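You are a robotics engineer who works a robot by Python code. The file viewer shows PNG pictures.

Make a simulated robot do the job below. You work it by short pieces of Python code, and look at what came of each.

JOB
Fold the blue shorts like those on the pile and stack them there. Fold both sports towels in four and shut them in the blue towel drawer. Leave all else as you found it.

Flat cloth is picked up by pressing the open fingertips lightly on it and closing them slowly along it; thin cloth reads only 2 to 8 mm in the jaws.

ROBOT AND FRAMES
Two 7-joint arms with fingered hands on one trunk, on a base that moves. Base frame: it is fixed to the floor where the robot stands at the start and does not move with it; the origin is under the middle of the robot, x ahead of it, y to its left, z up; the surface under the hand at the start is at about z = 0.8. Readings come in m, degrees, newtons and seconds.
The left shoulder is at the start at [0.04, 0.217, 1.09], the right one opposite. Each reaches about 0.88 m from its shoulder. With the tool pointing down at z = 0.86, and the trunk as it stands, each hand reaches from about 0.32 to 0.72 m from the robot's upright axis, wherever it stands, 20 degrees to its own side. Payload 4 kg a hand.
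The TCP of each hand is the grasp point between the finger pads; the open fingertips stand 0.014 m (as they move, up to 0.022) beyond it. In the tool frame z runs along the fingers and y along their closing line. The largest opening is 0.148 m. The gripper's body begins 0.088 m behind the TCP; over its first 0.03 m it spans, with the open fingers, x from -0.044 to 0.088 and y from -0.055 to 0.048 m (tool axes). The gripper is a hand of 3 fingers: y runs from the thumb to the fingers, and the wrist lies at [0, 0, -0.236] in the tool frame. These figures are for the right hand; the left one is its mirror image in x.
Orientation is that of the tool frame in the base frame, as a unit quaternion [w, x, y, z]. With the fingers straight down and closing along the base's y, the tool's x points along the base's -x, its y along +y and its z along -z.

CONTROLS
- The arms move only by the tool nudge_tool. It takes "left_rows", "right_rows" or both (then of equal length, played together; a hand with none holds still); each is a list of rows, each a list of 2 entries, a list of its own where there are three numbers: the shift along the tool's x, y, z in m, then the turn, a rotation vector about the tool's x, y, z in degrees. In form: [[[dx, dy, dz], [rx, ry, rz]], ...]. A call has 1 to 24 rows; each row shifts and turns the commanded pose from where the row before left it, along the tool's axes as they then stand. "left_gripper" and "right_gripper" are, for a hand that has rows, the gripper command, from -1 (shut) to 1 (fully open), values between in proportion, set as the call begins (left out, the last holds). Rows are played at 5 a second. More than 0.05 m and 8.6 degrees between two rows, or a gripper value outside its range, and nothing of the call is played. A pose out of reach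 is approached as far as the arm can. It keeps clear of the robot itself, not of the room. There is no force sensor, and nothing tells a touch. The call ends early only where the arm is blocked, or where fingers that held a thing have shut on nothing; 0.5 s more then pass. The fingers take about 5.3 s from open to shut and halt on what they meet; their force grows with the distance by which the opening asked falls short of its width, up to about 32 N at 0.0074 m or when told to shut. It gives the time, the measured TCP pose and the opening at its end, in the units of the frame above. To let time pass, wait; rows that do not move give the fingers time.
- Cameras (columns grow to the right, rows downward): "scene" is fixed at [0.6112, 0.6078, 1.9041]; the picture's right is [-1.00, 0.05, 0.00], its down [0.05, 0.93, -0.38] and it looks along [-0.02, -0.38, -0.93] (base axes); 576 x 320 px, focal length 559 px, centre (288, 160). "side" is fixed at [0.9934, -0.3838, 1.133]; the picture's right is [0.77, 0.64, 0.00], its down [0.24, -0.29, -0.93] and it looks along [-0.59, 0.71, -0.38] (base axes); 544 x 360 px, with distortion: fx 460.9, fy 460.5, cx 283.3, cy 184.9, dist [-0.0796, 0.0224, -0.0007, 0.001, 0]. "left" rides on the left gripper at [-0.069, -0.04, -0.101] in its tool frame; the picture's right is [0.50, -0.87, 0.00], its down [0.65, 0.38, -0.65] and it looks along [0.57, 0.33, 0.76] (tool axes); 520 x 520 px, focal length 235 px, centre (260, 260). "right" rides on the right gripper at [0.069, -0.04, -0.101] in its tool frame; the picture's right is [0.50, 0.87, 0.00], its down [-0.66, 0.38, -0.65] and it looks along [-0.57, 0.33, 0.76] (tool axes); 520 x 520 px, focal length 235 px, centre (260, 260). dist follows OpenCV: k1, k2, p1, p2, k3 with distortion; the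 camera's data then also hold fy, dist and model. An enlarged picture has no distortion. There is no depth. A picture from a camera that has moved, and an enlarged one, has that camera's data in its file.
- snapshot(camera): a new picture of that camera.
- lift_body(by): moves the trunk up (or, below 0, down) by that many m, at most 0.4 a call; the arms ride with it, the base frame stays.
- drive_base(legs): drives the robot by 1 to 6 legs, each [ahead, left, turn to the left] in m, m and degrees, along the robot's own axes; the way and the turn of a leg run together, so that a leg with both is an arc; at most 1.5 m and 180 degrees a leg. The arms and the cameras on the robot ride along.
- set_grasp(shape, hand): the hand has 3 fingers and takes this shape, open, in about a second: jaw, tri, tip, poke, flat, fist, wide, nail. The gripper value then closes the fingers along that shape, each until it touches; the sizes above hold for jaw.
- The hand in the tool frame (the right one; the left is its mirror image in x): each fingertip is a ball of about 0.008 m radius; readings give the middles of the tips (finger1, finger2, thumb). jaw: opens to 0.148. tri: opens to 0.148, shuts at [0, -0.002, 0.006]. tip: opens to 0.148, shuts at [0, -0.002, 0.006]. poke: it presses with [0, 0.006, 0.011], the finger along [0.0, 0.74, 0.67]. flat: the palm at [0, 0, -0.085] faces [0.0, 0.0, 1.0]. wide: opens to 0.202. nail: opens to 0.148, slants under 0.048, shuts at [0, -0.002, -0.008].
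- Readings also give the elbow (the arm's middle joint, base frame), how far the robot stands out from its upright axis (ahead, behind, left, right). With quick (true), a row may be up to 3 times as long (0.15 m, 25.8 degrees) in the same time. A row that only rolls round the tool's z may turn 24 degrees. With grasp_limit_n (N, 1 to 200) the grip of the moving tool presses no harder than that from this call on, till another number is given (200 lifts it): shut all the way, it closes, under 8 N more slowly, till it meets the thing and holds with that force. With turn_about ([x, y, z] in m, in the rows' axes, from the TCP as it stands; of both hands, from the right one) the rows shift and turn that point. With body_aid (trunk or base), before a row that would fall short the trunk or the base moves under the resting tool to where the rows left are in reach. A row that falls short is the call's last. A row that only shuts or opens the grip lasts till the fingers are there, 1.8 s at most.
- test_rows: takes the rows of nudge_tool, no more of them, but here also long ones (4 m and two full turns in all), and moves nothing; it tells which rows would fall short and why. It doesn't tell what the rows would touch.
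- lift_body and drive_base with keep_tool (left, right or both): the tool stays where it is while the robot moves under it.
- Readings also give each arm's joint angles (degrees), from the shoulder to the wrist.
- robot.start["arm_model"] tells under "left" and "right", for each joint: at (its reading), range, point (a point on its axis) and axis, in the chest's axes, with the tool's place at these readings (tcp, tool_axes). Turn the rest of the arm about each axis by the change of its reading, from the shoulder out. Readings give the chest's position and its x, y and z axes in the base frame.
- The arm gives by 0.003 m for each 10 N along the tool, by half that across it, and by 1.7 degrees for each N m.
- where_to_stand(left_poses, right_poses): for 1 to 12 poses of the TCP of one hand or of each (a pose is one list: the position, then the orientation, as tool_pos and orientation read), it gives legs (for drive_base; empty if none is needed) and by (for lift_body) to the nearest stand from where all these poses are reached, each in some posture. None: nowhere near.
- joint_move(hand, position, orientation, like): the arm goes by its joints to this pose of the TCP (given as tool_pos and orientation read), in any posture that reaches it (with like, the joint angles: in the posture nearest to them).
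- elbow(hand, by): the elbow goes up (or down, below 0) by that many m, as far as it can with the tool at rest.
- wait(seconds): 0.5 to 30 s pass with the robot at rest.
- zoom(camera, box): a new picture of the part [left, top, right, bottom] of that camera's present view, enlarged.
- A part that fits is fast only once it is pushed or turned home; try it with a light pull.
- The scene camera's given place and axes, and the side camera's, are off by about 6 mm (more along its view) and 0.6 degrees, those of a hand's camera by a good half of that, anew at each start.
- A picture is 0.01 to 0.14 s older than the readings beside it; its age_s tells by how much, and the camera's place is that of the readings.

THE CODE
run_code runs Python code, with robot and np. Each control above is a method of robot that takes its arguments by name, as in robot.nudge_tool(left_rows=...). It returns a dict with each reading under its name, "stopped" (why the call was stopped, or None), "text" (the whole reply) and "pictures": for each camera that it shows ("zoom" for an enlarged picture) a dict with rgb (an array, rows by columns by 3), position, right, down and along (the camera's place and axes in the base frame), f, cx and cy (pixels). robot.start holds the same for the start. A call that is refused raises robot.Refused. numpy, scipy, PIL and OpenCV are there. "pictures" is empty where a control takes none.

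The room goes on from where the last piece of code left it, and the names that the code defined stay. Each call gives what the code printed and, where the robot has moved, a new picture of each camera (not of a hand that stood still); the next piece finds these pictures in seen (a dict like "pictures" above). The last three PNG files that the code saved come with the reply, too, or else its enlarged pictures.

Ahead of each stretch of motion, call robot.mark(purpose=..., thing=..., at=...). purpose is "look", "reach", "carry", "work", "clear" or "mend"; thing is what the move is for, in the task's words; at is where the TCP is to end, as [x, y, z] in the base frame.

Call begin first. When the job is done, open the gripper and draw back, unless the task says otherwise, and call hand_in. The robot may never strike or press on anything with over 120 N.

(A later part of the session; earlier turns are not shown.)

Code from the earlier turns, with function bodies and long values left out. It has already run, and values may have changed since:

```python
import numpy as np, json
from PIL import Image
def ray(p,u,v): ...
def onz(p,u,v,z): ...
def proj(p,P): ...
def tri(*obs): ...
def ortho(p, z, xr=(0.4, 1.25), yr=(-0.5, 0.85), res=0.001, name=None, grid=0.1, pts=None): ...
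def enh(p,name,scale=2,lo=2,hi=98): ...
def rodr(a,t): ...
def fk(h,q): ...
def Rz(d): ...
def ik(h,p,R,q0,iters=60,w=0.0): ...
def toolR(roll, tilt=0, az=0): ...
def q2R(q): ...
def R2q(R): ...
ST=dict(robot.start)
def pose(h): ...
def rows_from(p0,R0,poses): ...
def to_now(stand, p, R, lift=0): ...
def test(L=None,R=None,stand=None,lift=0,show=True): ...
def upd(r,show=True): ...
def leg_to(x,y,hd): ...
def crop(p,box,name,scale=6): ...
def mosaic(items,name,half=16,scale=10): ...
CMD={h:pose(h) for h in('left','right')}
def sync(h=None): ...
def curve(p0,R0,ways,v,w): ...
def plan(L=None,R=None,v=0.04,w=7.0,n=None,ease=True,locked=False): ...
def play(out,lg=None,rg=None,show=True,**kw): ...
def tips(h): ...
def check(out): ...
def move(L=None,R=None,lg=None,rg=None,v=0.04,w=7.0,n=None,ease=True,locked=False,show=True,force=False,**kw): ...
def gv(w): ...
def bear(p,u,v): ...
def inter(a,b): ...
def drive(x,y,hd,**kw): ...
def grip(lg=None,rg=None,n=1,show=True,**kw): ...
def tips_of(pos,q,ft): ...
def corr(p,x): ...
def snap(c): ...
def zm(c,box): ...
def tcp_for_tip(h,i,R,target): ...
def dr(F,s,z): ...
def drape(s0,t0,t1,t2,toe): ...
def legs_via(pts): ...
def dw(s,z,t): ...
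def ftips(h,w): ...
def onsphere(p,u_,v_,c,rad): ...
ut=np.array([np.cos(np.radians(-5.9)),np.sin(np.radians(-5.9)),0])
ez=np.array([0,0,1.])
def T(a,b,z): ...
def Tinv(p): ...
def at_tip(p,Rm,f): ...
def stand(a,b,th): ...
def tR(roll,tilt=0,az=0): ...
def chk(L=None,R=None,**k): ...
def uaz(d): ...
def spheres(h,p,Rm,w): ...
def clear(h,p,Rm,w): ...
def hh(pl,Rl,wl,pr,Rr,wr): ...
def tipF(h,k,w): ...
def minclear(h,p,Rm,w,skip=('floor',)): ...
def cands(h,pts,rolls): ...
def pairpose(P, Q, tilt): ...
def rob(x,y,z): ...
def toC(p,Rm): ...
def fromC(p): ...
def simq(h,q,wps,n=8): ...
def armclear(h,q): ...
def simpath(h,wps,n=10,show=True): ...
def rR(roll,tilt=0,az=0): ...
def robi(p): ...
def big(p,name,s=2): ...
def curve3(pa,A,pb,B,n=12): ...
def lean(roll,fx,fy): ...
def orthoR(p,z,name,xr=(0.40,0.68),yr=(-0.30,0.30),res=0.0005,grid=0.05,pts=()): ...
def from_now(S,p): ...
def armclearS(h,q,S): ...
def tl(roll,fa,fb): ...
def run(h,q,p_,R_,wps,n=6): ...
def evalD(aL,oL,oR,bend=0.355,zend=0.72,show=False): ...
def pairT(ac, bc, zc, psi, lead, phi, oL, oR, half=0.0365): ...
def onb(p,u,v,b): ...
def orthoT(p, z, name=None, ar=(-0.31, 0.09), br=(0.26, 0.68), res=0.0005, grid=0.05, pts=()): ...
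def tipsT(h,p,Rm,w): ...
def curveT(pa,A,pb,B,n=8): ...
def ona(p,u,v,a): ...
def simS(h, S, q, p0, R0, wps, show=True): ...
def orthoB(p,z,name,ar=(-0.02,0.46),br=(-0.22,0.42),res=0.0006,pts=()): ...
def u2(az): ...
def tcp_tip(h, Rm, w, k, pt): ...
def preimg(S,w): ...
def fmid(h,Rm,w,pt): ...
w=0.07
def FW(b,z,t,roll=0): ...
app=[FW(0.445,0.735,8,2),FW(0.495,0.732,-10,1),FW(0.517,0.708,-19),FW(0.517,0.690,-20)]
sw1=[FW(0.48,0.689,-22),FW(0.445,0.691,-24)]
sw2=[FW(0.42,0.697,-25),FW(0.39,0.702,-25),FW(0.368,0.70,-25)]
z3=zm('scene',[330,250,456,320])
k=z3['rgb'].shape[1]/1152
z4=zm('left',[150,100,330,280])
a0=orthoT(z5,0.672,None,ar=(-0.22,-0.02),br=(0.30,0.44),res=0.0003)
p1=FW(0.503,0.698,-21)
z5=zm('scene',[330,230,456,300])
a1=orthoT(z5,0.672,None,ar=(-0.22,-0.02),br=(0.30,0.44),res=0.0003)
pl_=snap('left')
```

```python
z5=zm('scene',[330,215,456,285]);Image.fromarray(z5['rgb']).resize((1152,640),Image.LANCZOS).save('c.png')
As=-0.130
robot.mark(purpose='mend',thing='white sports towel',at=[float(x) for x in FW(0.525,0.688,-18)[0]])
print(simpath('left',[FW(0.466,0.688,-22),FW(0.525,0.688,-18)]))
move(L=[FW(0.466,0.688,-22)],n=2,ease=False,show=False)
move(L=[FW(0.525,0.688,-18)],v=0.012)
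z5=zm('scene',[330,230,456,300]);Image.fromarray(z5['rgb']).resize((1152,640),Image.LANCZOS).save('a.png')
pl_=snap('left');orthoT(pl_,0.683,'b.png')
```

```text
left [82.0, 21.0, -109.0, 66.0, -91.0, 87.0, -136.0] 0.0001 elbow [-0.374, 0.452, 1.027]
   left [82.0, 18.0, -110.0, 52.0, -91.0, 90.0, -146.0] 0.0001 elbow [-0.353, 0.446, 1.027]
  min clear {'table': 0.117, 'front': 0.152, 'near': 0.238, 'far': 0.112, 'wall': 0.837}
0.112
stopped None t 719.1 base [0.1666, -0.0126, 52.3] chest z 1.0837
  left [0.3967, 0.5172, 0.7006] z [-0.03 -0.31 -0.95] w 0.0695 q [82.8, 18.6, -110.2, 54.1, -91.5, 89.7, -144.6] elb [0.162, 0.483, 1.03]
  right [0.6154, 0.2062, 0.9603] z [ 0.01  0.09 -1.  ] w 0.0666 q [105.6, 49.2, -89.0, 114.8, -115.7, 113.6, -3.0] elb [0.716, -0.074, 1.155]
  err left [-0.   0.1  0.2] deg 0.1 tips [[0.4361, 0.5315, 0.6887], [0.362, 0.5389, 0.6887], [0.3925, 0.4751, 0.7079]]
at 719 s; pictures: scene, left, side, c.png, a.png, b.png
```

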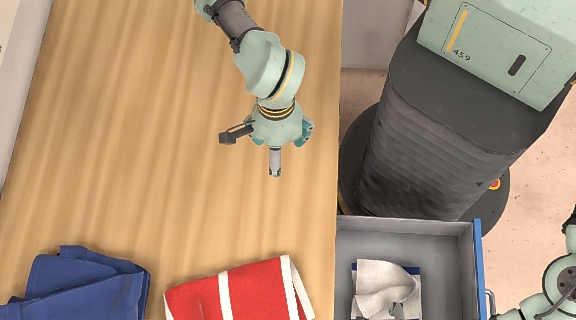

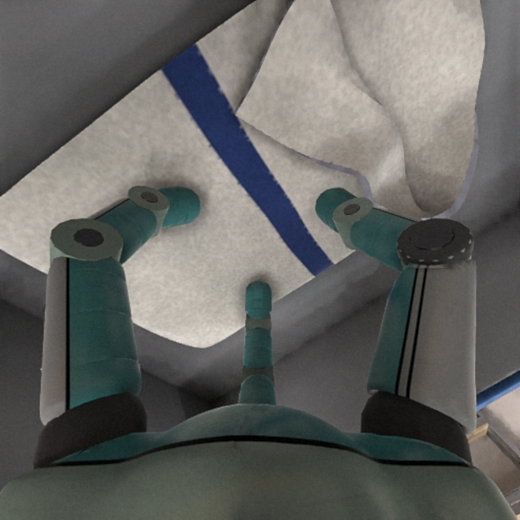

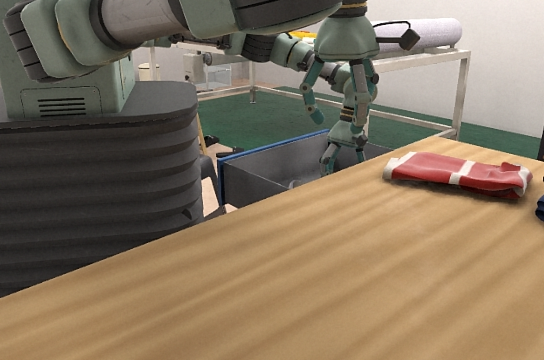

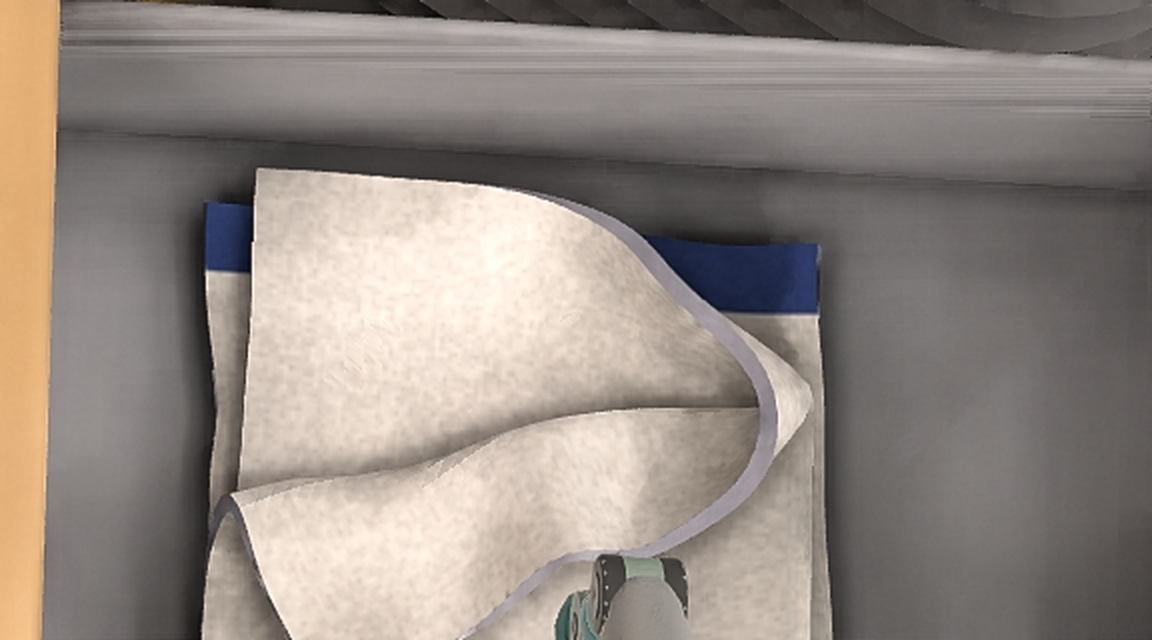

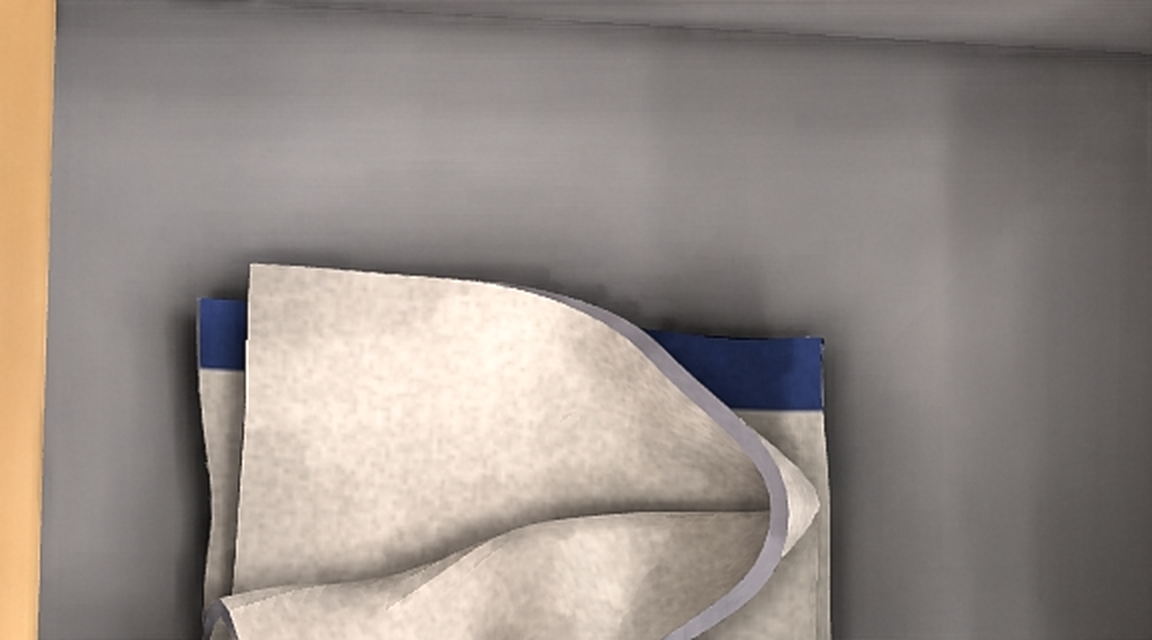

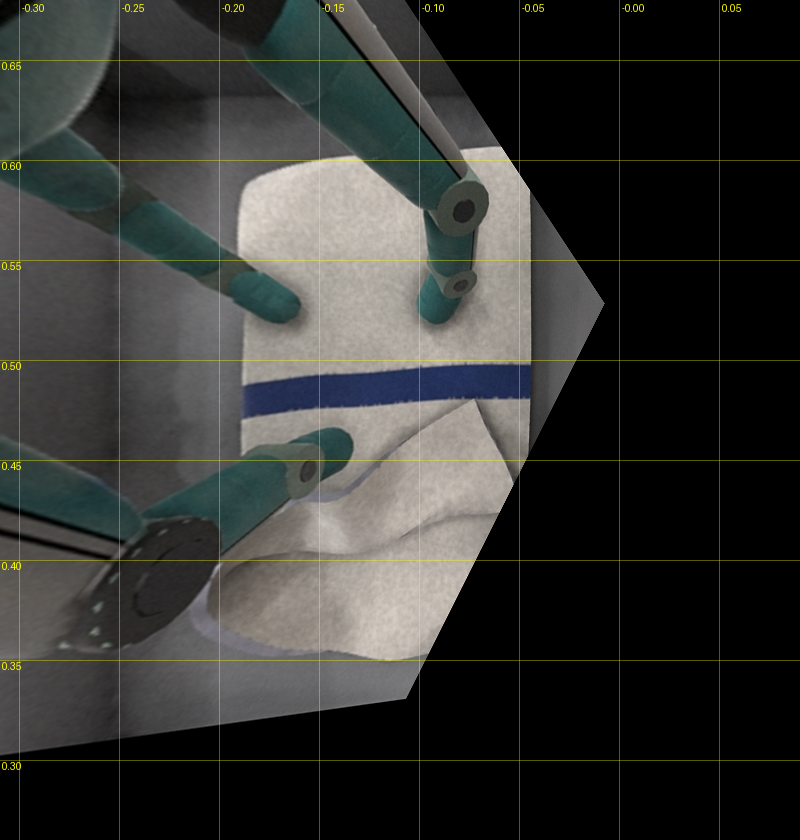

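```python
As=-0.132
sA=[FW(0.52,0.698,-22),FW(0.497,0.697,-27),FW(0.477,0.6925,-28),FW(0.455,0.6935,-28),FW(0.432,0.701,-28)]
sB=[FW(0.408,0.711,-28),FW(0.385,0.712,-27),FW(0.37,0.707,-26)]
print(simpath('left',sA+sB,show=False),[minclear('left',*x,w) for x in sA+sB])
robot.mark(purpose='work',thing='smooth out the end of the white sports towel',at=[float(x) for x in sB[-1][0]])
move(L=sA,v=0.009)
z5=zm('scene',[330,240,456,310]);Image.fromarray(z5['rgb']).resize((1152,640),Image.LANCZOS).save('a.png')
pl_=snap('left');Image.fromarray(pl_['rgb']).resize((1040,1040),Image.LANCZOS).save('b.png')
```

```text
0.107 [0.042, 0.042, 0.04, 0.04, 0.044, 0.049, 0.03, 0.015]
stopped None t 722.2 base [0.1666, -0.0126, 52.3] chest z 1.0837
  left [0.3856, 0.4272, 0.7161] z [-0.04 -0.46 -0.88] w 0.0698 q [82.2, 23.2, -106.8, 71.9, -88.5, 88.8, -133.2] elb [0.135, 0.494, 1.029]
  right [0.6154, 0.2063, 0.9602] z [ 0.01  0.09 -1.  ] w 0.0666 q [105.6, 49.2, -89.0, 114.7, -115.7, 113.6, -3.0] elb [0.716, -0.074, 1.155]
  err left [ 0.2  0.  -0.3] deg 0.3 tips [[0.4246, 0.4391, 0.7009], [0.3504, 0.4475, 0.7004], [0.3816, 0.3869, 0.7304]]
at 722 s; pictures: scene, left, side, a.png, b.png
```

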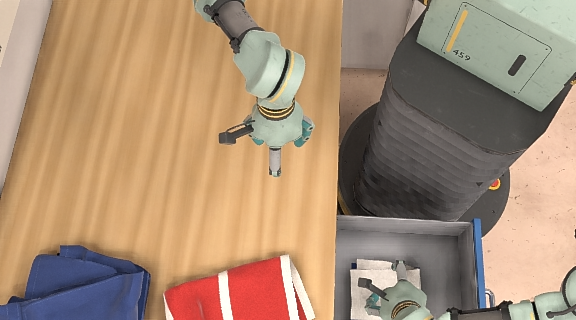

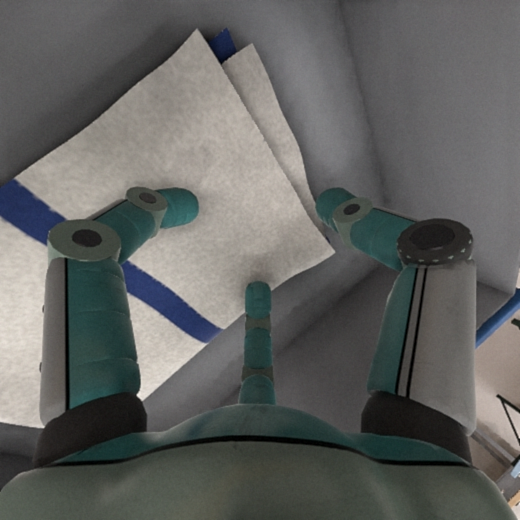

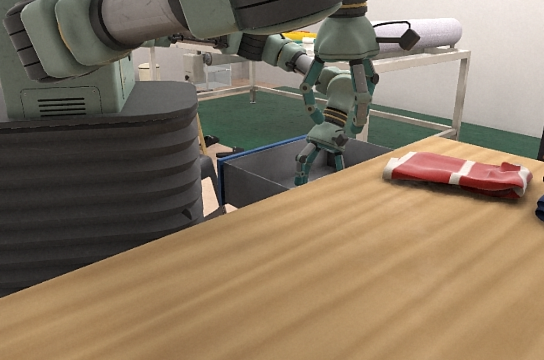

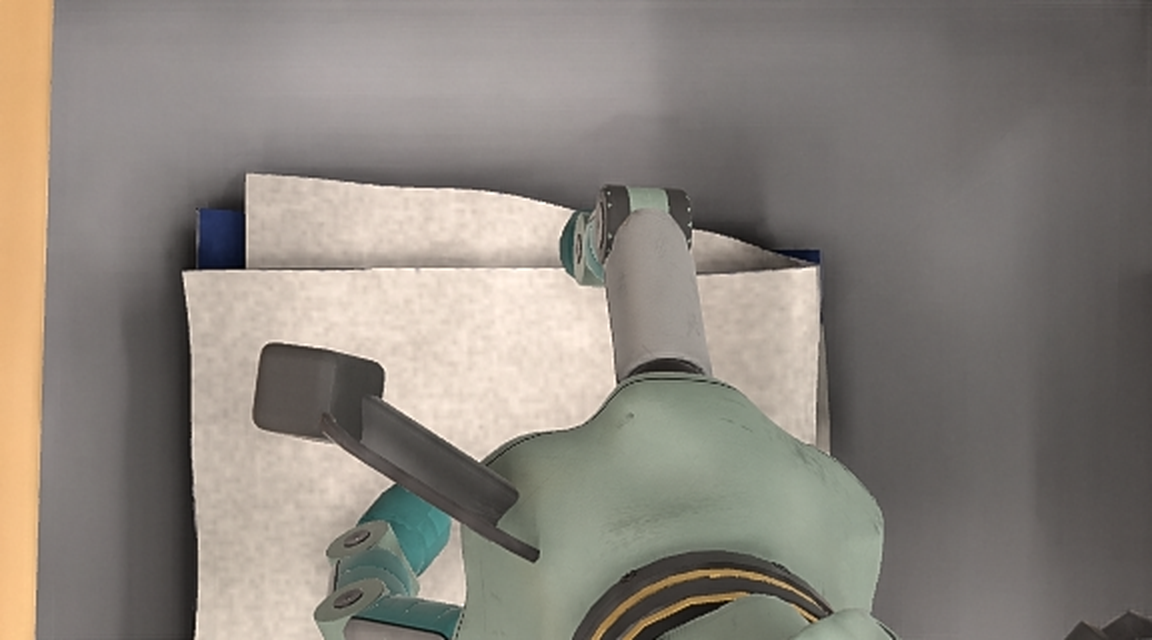

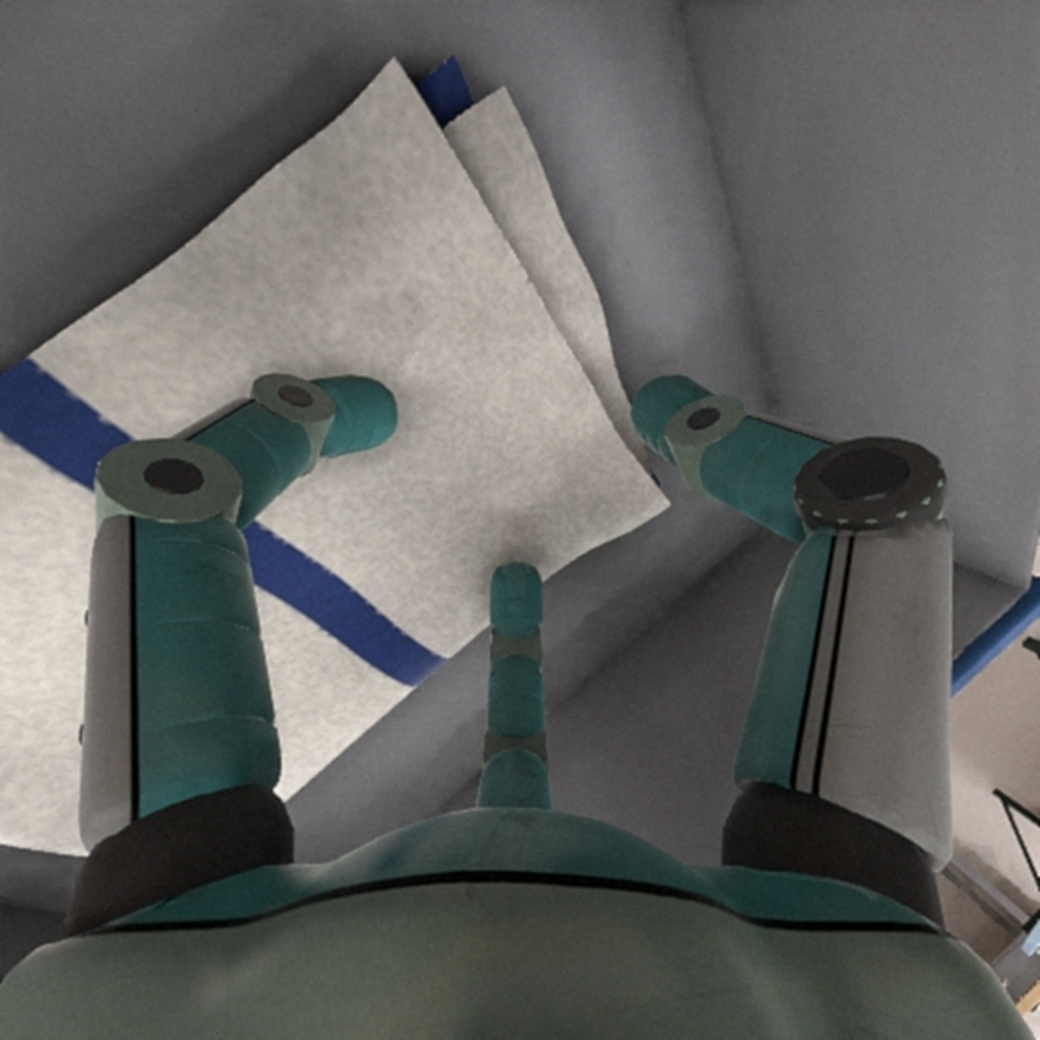

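```python
orthoT(pl_,0.68,'a.png')
def rear(Rm,w,pt):
    r_=w/2+0.008
    m=0.5*(np.array([0,-r_,0.006])+np.array([r_*np.cos(np.radians(30)),r_*0.5,0.006]))
    cands=[]
    P=[np.array([r_*np.cos(np.radians(az)),r_*np.sin(np.radians(az)),0.006]) for az in(-90,30,150)]
    P=sorted(P,key=lambda p:(Rm@p)[2])[:2]
    return (T(*pt)-Rm@(0.5*(P[0]+P[1])),Rm)
for t in (18,25,32):
    Rm=tl(-30,t,0)
    a_=rear(Rm,0.07,(-0.172,0.48,0.687));b_=rear(Rm,0.07,(-0.072,0.48,0.687))
    print(t,tipsT('left',*a_,0.07),'\n ',clear('left',*a_,0.07),'\n ',clear('left',*b_,0.07))
    print(simpath('left',[rear(tl(-15,t/2,-12),0.07,(-0.15,0.45,0.72)),a_,b_]))
```

```text
18 [[-0.172, 0.4428, 0.687], [-0.172, 0.5172, 0.687], [-0.1107, 0.48, 0.7069]] 
  {'table': '0.097 kn', 'front': '0.050 palm', 'near': '0.111 cam', 'far': '0.104 kn', 'floor': '0.014 tip'} 
  {'table': '0.013 kn', 'front': '0.147 palm', 'near': '0.111 cam', 'far': '0.104 kn', 'floor': '0.014 tip'}
   left [85.0, 34.0, -107.0, 95.0, -103.0, 72.0, -126.0] 0.0001 elbow [-0.456, 0.467, 1.051]
   left [82.0, 38.0, -109.0, 97.0, -116.0, 58.0, -131.0] 0.0 elbow [-0.482, 0.465, 1.034]
   left [81.0, 23.0, -106.0, 80.0, -111.0, 60.0, -135.0] 0.0001 elbow [-0.386, 0.455, 1.024]
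  min clear {'table': 0.117, 'front': 0.101, 'near': 0.193, 'far': 0.145, 'wall': 0.842}
0.101
25 [[-0.172, 0.4428, 0.687], [-0.172, 0.5172, 0.687], [-0.1135, 0.48, 0.7143]] 
  {'table': '0.104 kn', 'front': '0.035 palm', 'near': '0.112 cam', 'far': '0.104 kn', 'floor': '0.014 tip'} 
  {'table': '0.010 kn', 'front': '0.133 wrist', 'near': '0.112 cam', 'far': '0.104 kn', 'floor': '0.014 tip'}
   left [84.0, 32.0, -105.0, 87.0, -100.0, 71.0, -133.0] 0.0 elbow [-0.443, 0.466, 1.043]
   left [79.0, 43.0, -105.0, 100.0, -118.0, 51.0, -130.0] 0.0001 elbow [-0.512, 0.461, 1.022]
   left [79.0, 28.0, -103.0, 85.0, -114.0, 53.0, -132.0] 0.0001 elbow [-0.416, 0.458, 1.012]
  min clear {'table': 0.128, 'front': 0.085, 'near': 0.188, 'far': 0.144, 'wall': 0.843}
0.085
32 [[-0.172, 0.4428, 0.687], [-0.172, 0.5172, 0.687], [-0.1173, 0.48, 0.7212]] 
  {'table': '0.108 dip', 'front': '0.021 palm', 'near': '0.112 cam', 'far': '0.104 kn', 'floor': '0.014 tip'} 
  {'table': '0.014 kn', 'front': '0.107 wrist', 'near': '0.112 cam', 'far': '0.104 kn', 'floor': '0.014 tip'}
   left [83.0, 35.0, -103.0, 89.0, -100.0, 68.0, -132.0] 0.0 elbow [-0.459, 0.466, 1.038]
   left [75.0, 47.0, -102.0, 102.0, -118.0, 44.0, -130.0] 0.0001 elbow [-0.539, 0.454, 1.008]
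   left [75.0, 32.0, -101.0, 88.0, -116.0, 46.0, -130.0] 0.0001 elbow [-0.444, 0.458, 0.997]
  min clear {'table': 0.129, 'front': 0.071, 'near': 0.181, 'far': 0.144, 'wall': 0.84}
0.071
at 722 s; pictures: a.png
```

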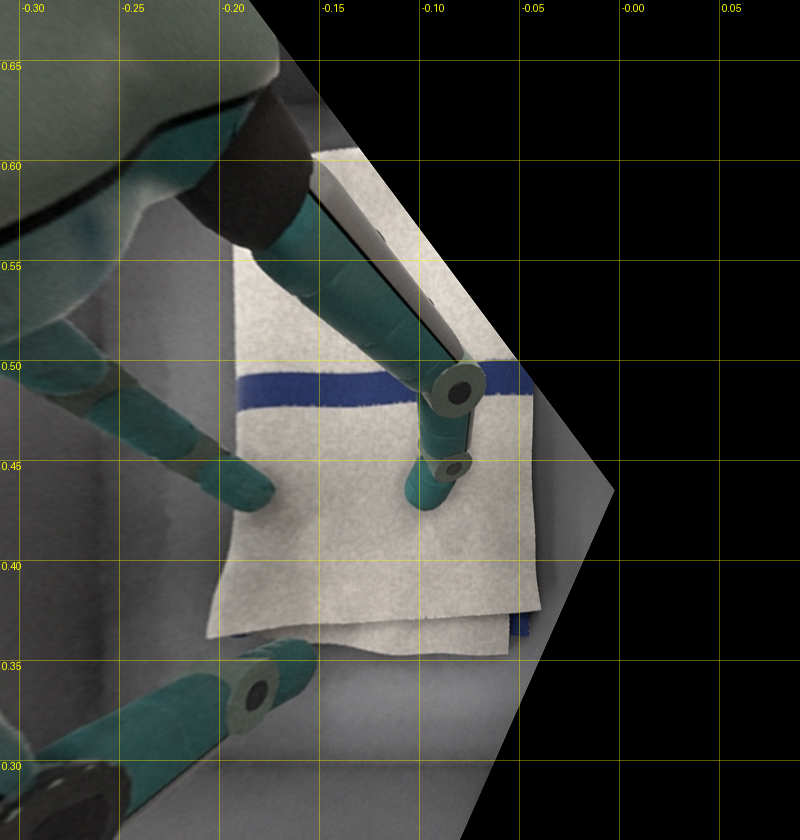

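```python
w=0.062
Rm=tl(-30,18,0)
p0=rear(tl(-12,7,-15),w,(-0.15,0.45,0.718))
p1=rear(Rm,w,(-0.173,0.484,0.706));p2=rear(Rm,w,(-0.173,0.484,0.688));p3=rear(Rm,w,(-0.075,0.484,0.688))
cur=CMD['left'];p00=(cur[0]+0.012*ez,tl(-5,3,-22))
print([minclear('left',*x,w) for x in (p00,p0,p1,p2,p3)],tipsT('left',*p00,w),tipsT('left',*p0,w))
robot.mark(purpose='reach',thing='folded white sports towel',at=[float(x) for x in p2[0]])
move(L=[p00,p0,p1,p2],lg=gv(w),v=0.018)
robot.mark(purpose='carry',thing='folded white sports towel to the back of the drawer',at=[float(x) for x in p3[0]])
move(L=[p3],v=0.011)
z5=zm('scene',[320,240,446,310]);Image.fromarray(z5['rgb']).resize((1152,640),Image.LANCZOS).save('a.png')
pl_=snap('left');orthoT(pl_,0.68,'b.png');Image.fromarray(pl_['rgb']).resize((1040,1040),Image.LANCZOS).save('c.png')
```

```text
[0.063, 0.069, 0.054, 0.047, 0.016] [[-0.1355, 0.3775, 0.7372], [-0.1634, 0.434, 0.7128], [-0.0962, 0.4292, 0.7185]] [[-0.163, 0.3945, 0.7313], [-0.1827, 0.4563, 0.7122], [-0.1173, 0.4437, 0.7238]]
stopped None t 725.3 base [0.1666, -0.0126, 52.3] chest z 1.0837
  left [0.3689, 0.4973, 0.6998] z [ 0.31 -0.03 -0.95] w 0.0619 q [82.5, 38.9, -108.4, 97.4, -116.6, 58.4, -131.3] elb [0.037, 0.514, 1.036]
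  right [0.6151, 0.2065, 0.9603] z [ 0.01  0.09 -1.  ] w 0.0666 q [105.5, 49.2, -89.0, 114.7, -115.7, 113.6, -3.0] elb [0.716, -0.074, 1.155]
  err left [ 0.6 -0.2  0.1] deg 0.3 tips [[0.4065, 0.493, 0.7062], [0.3557, 0.5337, 0.6887], [0.3485, 0.4652, 0.6876]]
stopped None t 727.8 base [0.1666, -0.0126, 52.3] chest z 1.0837
  left [0.4663, 0.4875, 0.6999] z [ 0.3  -0.03 -0.95] w 0.0608 q [81.7, 23.9, -106.1, 81.3, -111.8, 60.4, -134.5] elb [0.13, 0.495, 1.026]
  right [0.6153, 0.2062, 0.9603] z [ 0.01  0.09 -1.  ] w 0.0666 q [105.6, 49.2, -89.0, 114.7, -115.7, 113.6, -3.0] elb [0.716, -0.074, 1.155]
  err left [0.5 0.1 0.2] deg 0.3 tips [[0.5039, 0.4831, 0.7063], [0.4529, 0.5231, 0.6876], [0.4467, 0.456, 0.6885]]
at 728 s; pictures: scene, left, side, a.png, b.png, c.png
```

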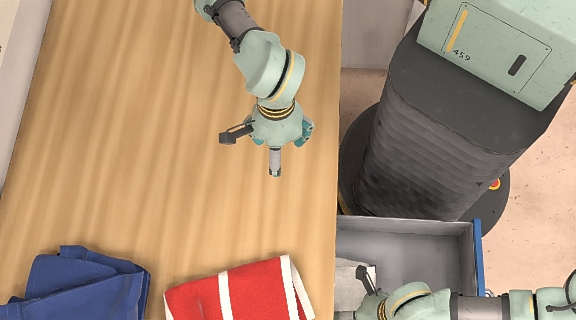

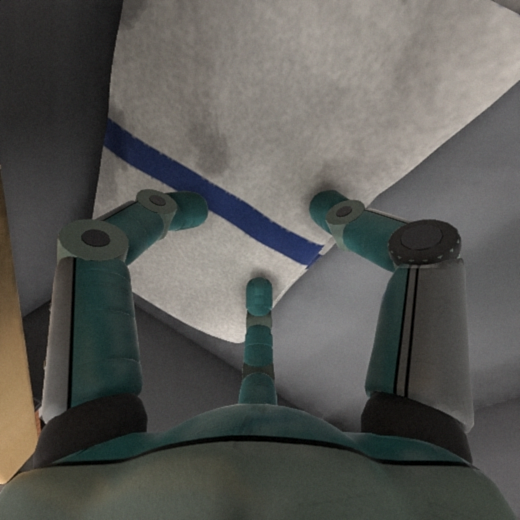

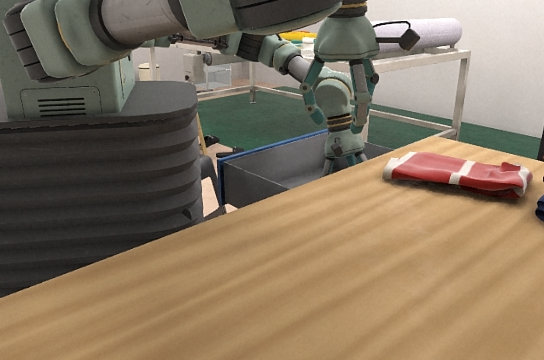

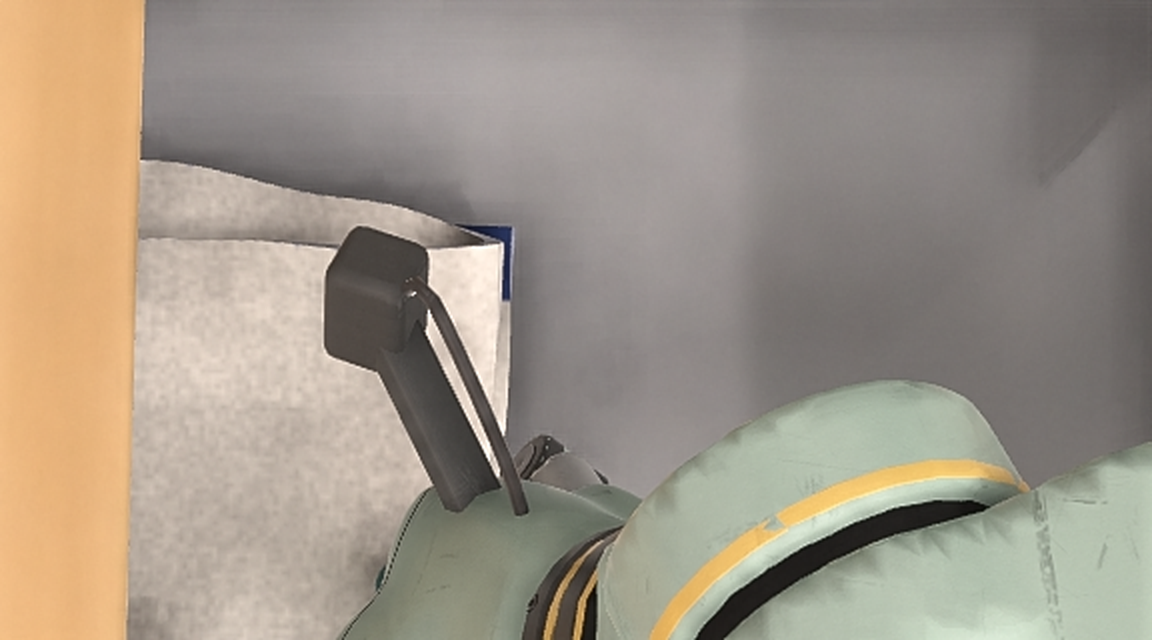

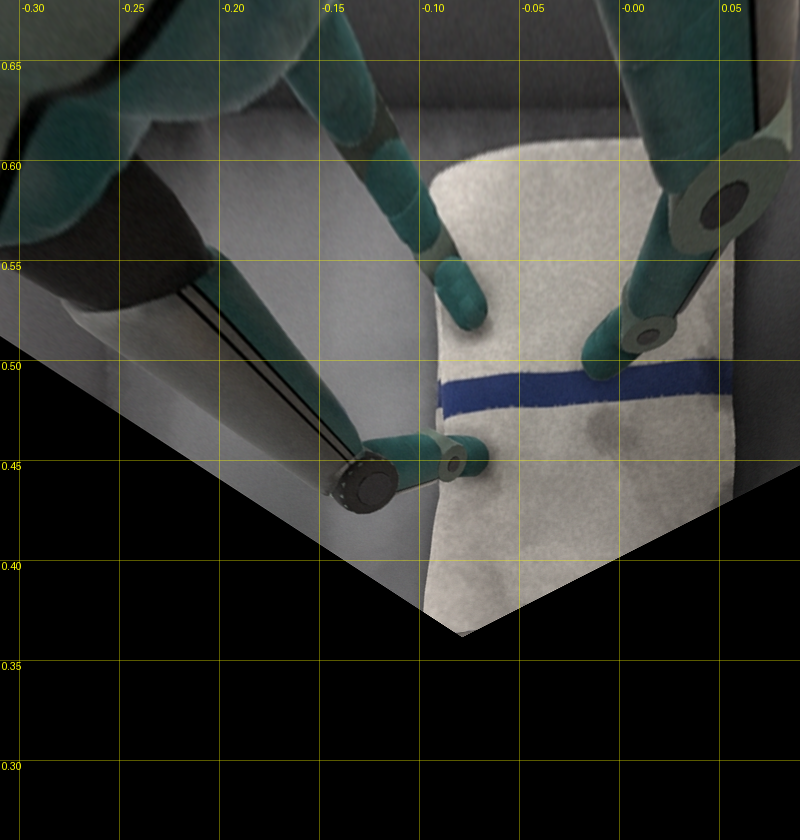

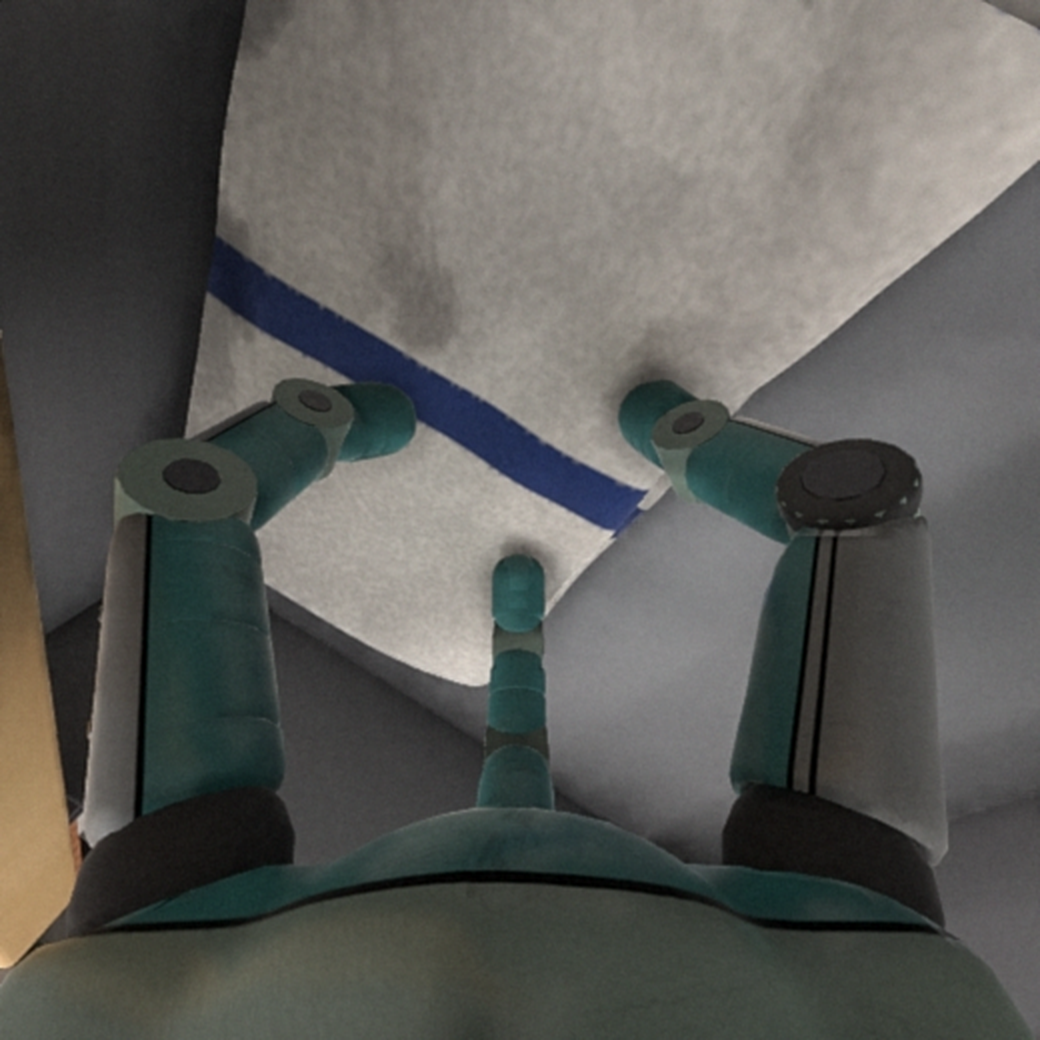

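```python
z=zm('side',[375,135,544,225]);Image.fromarray(z['rgb']).resize((1088,720),Image.LANCZOS).save('a.png')
z5=zm('scene',[150,225,330,320]);orthoT(z5,0.815,'b.png',ar=(-0.02,0.42),br=(0.28,0.62),res=0.0005)
pr_=snap('right');orthoT(pr_,0.815,'c.png',ar=(-0.02,0.42),br=(0.28,0.62),res=0.0005)
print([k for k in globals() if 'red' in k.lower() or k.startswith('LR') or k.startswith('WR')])
```

```text
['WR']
at 728 s; pictures: a.png, b.png, c.png
```

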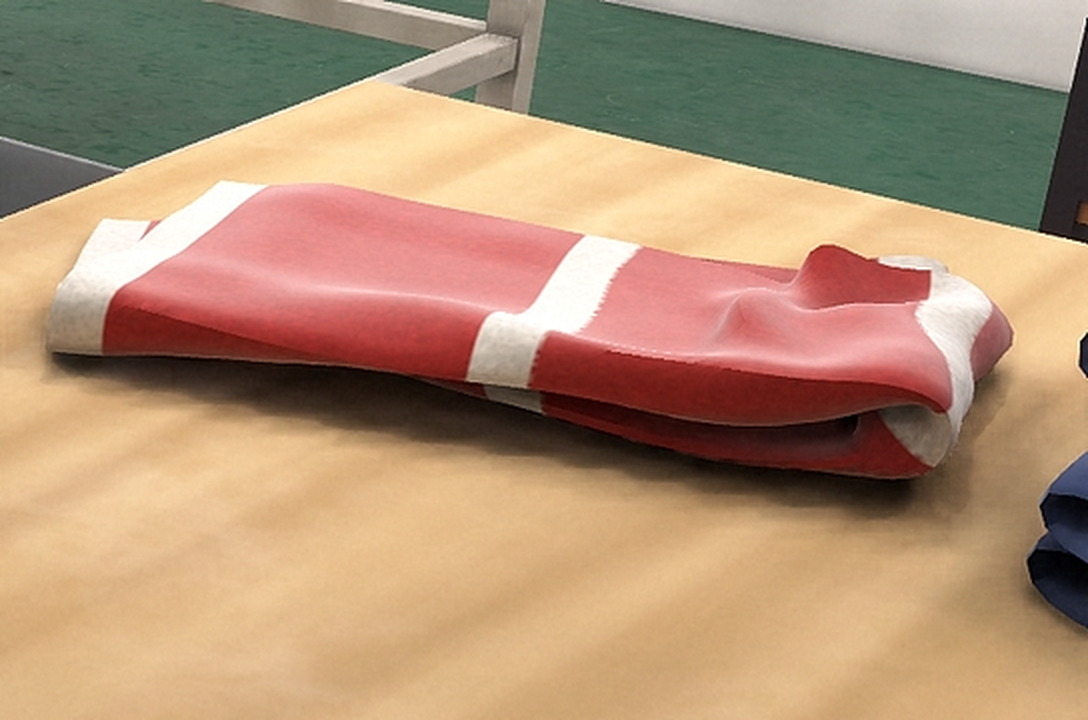

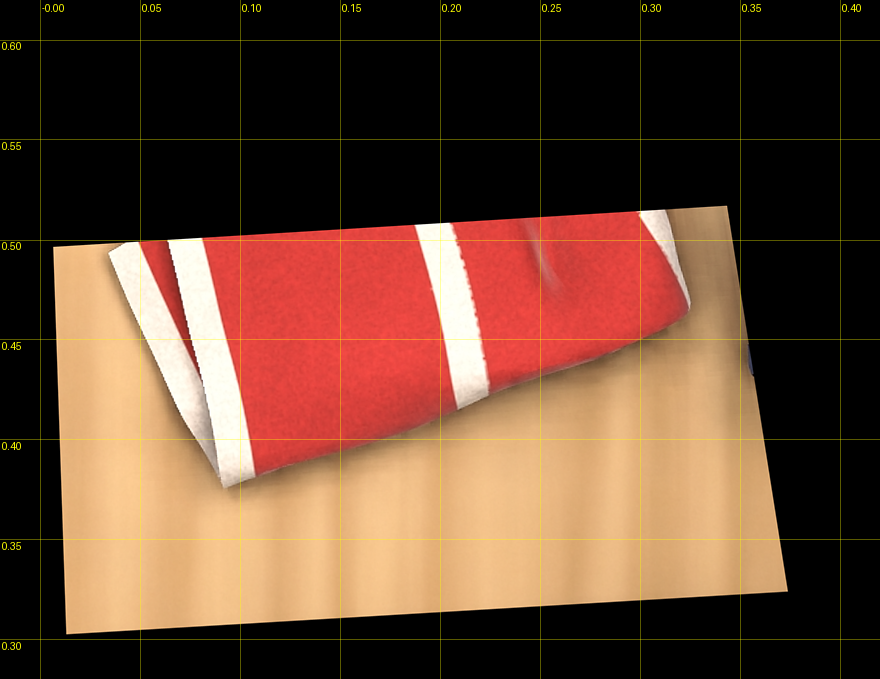

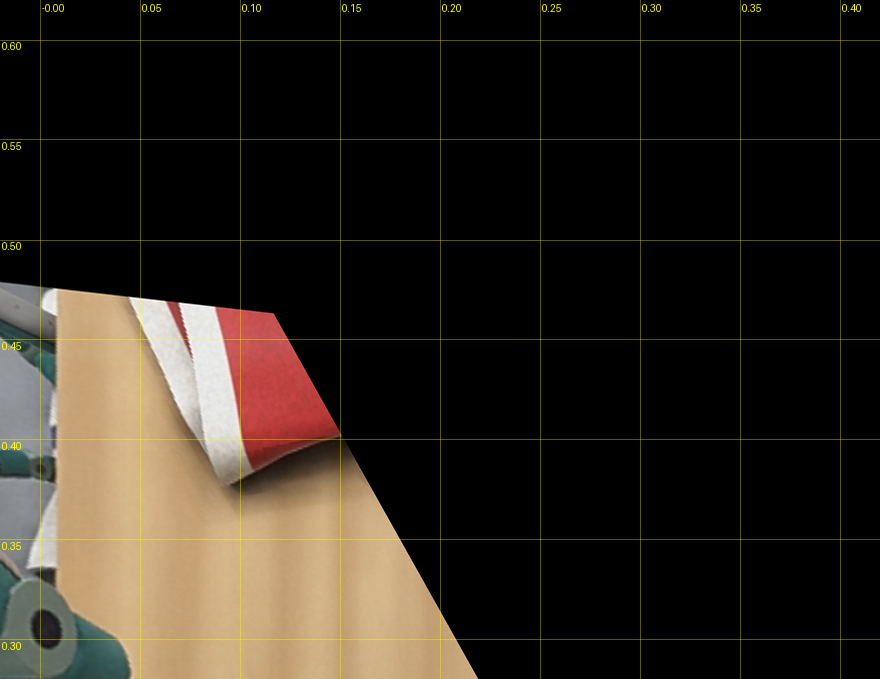

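```python
S22=stand(-0.306,-0.042,22)
def loc(O_,az,x,y): return np.array(O_)+x*u2(az)[:2]+y*u2(az+90)[:2]
print(u2(30))
O0=np.array([0.092,0.377]);az0=17
Pp=loc(O0,az0,0.11,0.083);print('press',Pp)
Cc=np.array([0.17,0.03]);az1=-77
O1=Cc-0.25*u2(az1)[:2]-0.08*u2(az1+90)[:2];Pq=loc(O1,az1,0.11,0.083);print('O1',O1,'end',Pq,'T0',loc(O1,az1,0.057,0.192),'Bmid',loc(O1,az1,0.01,0.075))
r0=35
HOV=(T(0.15,0.45,0.92),tl(r0,6,4))
pre=preimg(S22,HOV);print(Tinv(pre[0]))
cur=CMD['left']
ex=[(cur[0]+0.02*ez-0.012*ut,cur[1]),(T(-0.115,0.50,0.785),tl(-5,12,2)),(T(-0.16,0.55,0.87),tl(35,6,5)),pre]
print([minclear('left',*x,0.07) for x in ex])
print(simpath('left',ex))
Q,_=run('left',np.array(ST['left_joint angles']),*cur,ex)
zs=0.829
sl=[(T(*Pp,0.86),tl(r0,0,0)),(T(*Pp,zs),tl(r0,0,0)),(T(0.168,0.41,zs),tl(r0-12,0,0)),(T(0.16,0.29,zs),tl(r0-55,0,0)),(T(*Pq,zs),tl(r0-94,0,0))]
Ql,_=simS('left',S22,Q[-1],*HOV,sl)
pr0=from_now(S22,CMD['right'][0]);Rr0=Rz(S22[2]-ST['robot x, y, heading'][2])@CMD['right'][1];print(Tinv(pr0))
Bm=loc(O1,az1,0.01,0.075)
un=[(T(Bm[0]+0.01,Bm[1]-0.08,0.92),tl(133,0,0)),(T(*Bm,0.825),tR(133,10,-77)),(T(*loc(O1,az1,0.25,0.075),1.02),tR(133,10,103)),(T(*loc(O1,az1,0.46,0.075),0.84),tR(133,35,103))]
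Qr,_=simS('right',S22,ST['right_joint angles'],pr0,Rr0,un)
```

```text
[0.8660254 0.5      ]
press [0.17292667 0.48853418]
O1 [0.03581263 0.25559643] end [0.14142996 0.16708666] T0 [0.23571389 0.24324794] Bmid [0.1111399  0.26272406]
[-0.22708055  0.62220898  0.92      ]
[0.012, 0.056, 0.108, 0.129]
   left [83.0, 26.0, -106.0, 84.0, -111.0, 62.0, -135.0] 0.0001 elbow [-0.405, 0.46, 1.038]
   left [92.0, 31.0, -106.0, 91.0, -112.0, 74.0, -114.0] 0.0002 elbow [-0.433, 0.467, 1.087]
   left [101.0, 34.0, -105.0, 87.0, -111.0, 89.0, -88.0] 0.0003 elbow [-0.454, 0.465, 1.139]
   left [106.0, 38.0, -107.0, 76.0, -112.0, 98.0, -71.0] 0.0003 elbow [-0.483, 0.461, 1.162]
  min clear {'table': 0.123, 'front': 0.154, 'near': 0.198, 'far': 0.169, 'wall': 0.843}
0.123
   left [0.173, 0.489, 0.86] [98.0, 29.0, -109.0, 49.0, -106.0, 100.0, -90.0] clr 0.236
   left [0.173, 0.489, 0.829] [94.0, 29.0, -108.0, 48.0, -106.0, 97.0, -89.0] clr 0.205
   left [0.168, 0.41, 0.829] [96.0, 30.0, -107.0, 67.0, -108.0, 95.0, -82.0] clr 0.205
   left [0.16, 0.29, 0.829] [98.0, 25.0, -108.0, 83.0, -108.0, 92.0, -103.0] clr 0.205
   left [0.141, 0.167, 0.829] [99.0, 15.0, -107.0, 92.0, -108.0, 89.0, -122.0] clr 0.205
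   em 0.0003
[ 0.19253332 -0.07955442  0.96      ]
   right [0.121, 0.183, 0.92] [98.0, 5.0, -89.0, 84.0, -119.0, 114.0, 21.0] clr 0.270
   right [0.111, 0.263, 0.825] [92.0, -18.0, -100.0, 51.0, -122.0, 113.0, 10.0] clr 0.197
   right [0.165, 0.029, 1.02] [105.0, 34.0, -81.0, 102.0, -110.0, 116.0, 12.0] clr 0.296
   right [0.212, -0.176, 0.84] [68.0, 75.0, -72.0, 105.0, -90.0, 80.0, -21.0] clr 0.173
   em 0.0003
at 728 s; pictures: none, as the robot has not moved
```

```python
cur=CMD['left']
ex=[(cur[0]+0.008*ez-0.004*ut,cur[1]),(cur[0]+0.03*ez-0.028*ut,tl(-27,17,0)),(T(-0.12,0.50,0.785),tl(-5,12,2)),(T(-0.165,0.55,0.87),tl(35,6,5)),pre]
out=plan(L=ex,v=0.03);print(min(minclear('left',*x,0.062) for x in out['left']),check(out))
robot.mark(purpose='clear',thing='folded white sports towel',at=[float(x) for x in pre[0]])
play(out)
pl_=snap('left');orthoT(pl_,0.68,'a.png')
robot.mark(purpose='reach',thing='red sports towel',at=[float(x) for x in HOV[0]])
drive(*S22)
print(Tinv(pose('left')[0]),Tinv(pose('right')[0]))
pl_=snap('left');orthoT(pl_,0.815,'b.png',ar=(-0.02,0.42),br=(0.28,0.66),res=0.0005);Image.fromarray(pl_['rgb']).resize((1040,1040),Image.LANCZOS).save('c.png')
```

```text
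0.012 True
stopped None t 731.7 base [0.1666, -0.0126, 52.3] chest z 1.0837
  left [0.3129, 0.643, 0.9197] z [ 0.06  0.11 -0.99] w 0.0623 q [106.7, 38.3, -106.6, 76.9, -111.6, 98.5, -70.1] elb [0.037, 0.508, 1.164]
  right [0.615, 0.2066, 0.9603] z [ 0.01  0.09 -1.  ] w 0.0666 q [105.6, 49.2, -89.0, 114.7, -115.7, 113.6, -3.0] elb [0.716, -0.074, 1.155]
  err left [ 0.8  0.7 -0.3] deg 0.2 tips [[0.3102, 0.6813, 0.9184], [0.2813, 0.6211, 0.9089], [0.3483, 0.6275, 0.9144]]
stopped None t 733.6 base [0.1629, -0.0127, 16.3] chest z 1.0837
  left [0.6656, 0.4338, 0.9204] z [ 0.11  0.06 -0.99] w 0.0623 q [106.8, 38.3, -106.7, 77.0, -111.7, 98.6, -70.1] elb [0.363, 0.487, 1.164]
  right [0.6572, -0.0965, 0.9597] z [ 0.06  0.07 -1.  ] w 0.0666 q [105.5, 49.2, -89.0, 114.7, -115.8, 113.6, -3.0] elb [0.5759, -0.382, 1.155]
[0.14599366 0.45119713 0.9204    ] [ 0.19214904 -0.07715723  0.9597    ]
at 734 s; pictures: scene, right, left, side, a.png, b.png, c.png
```

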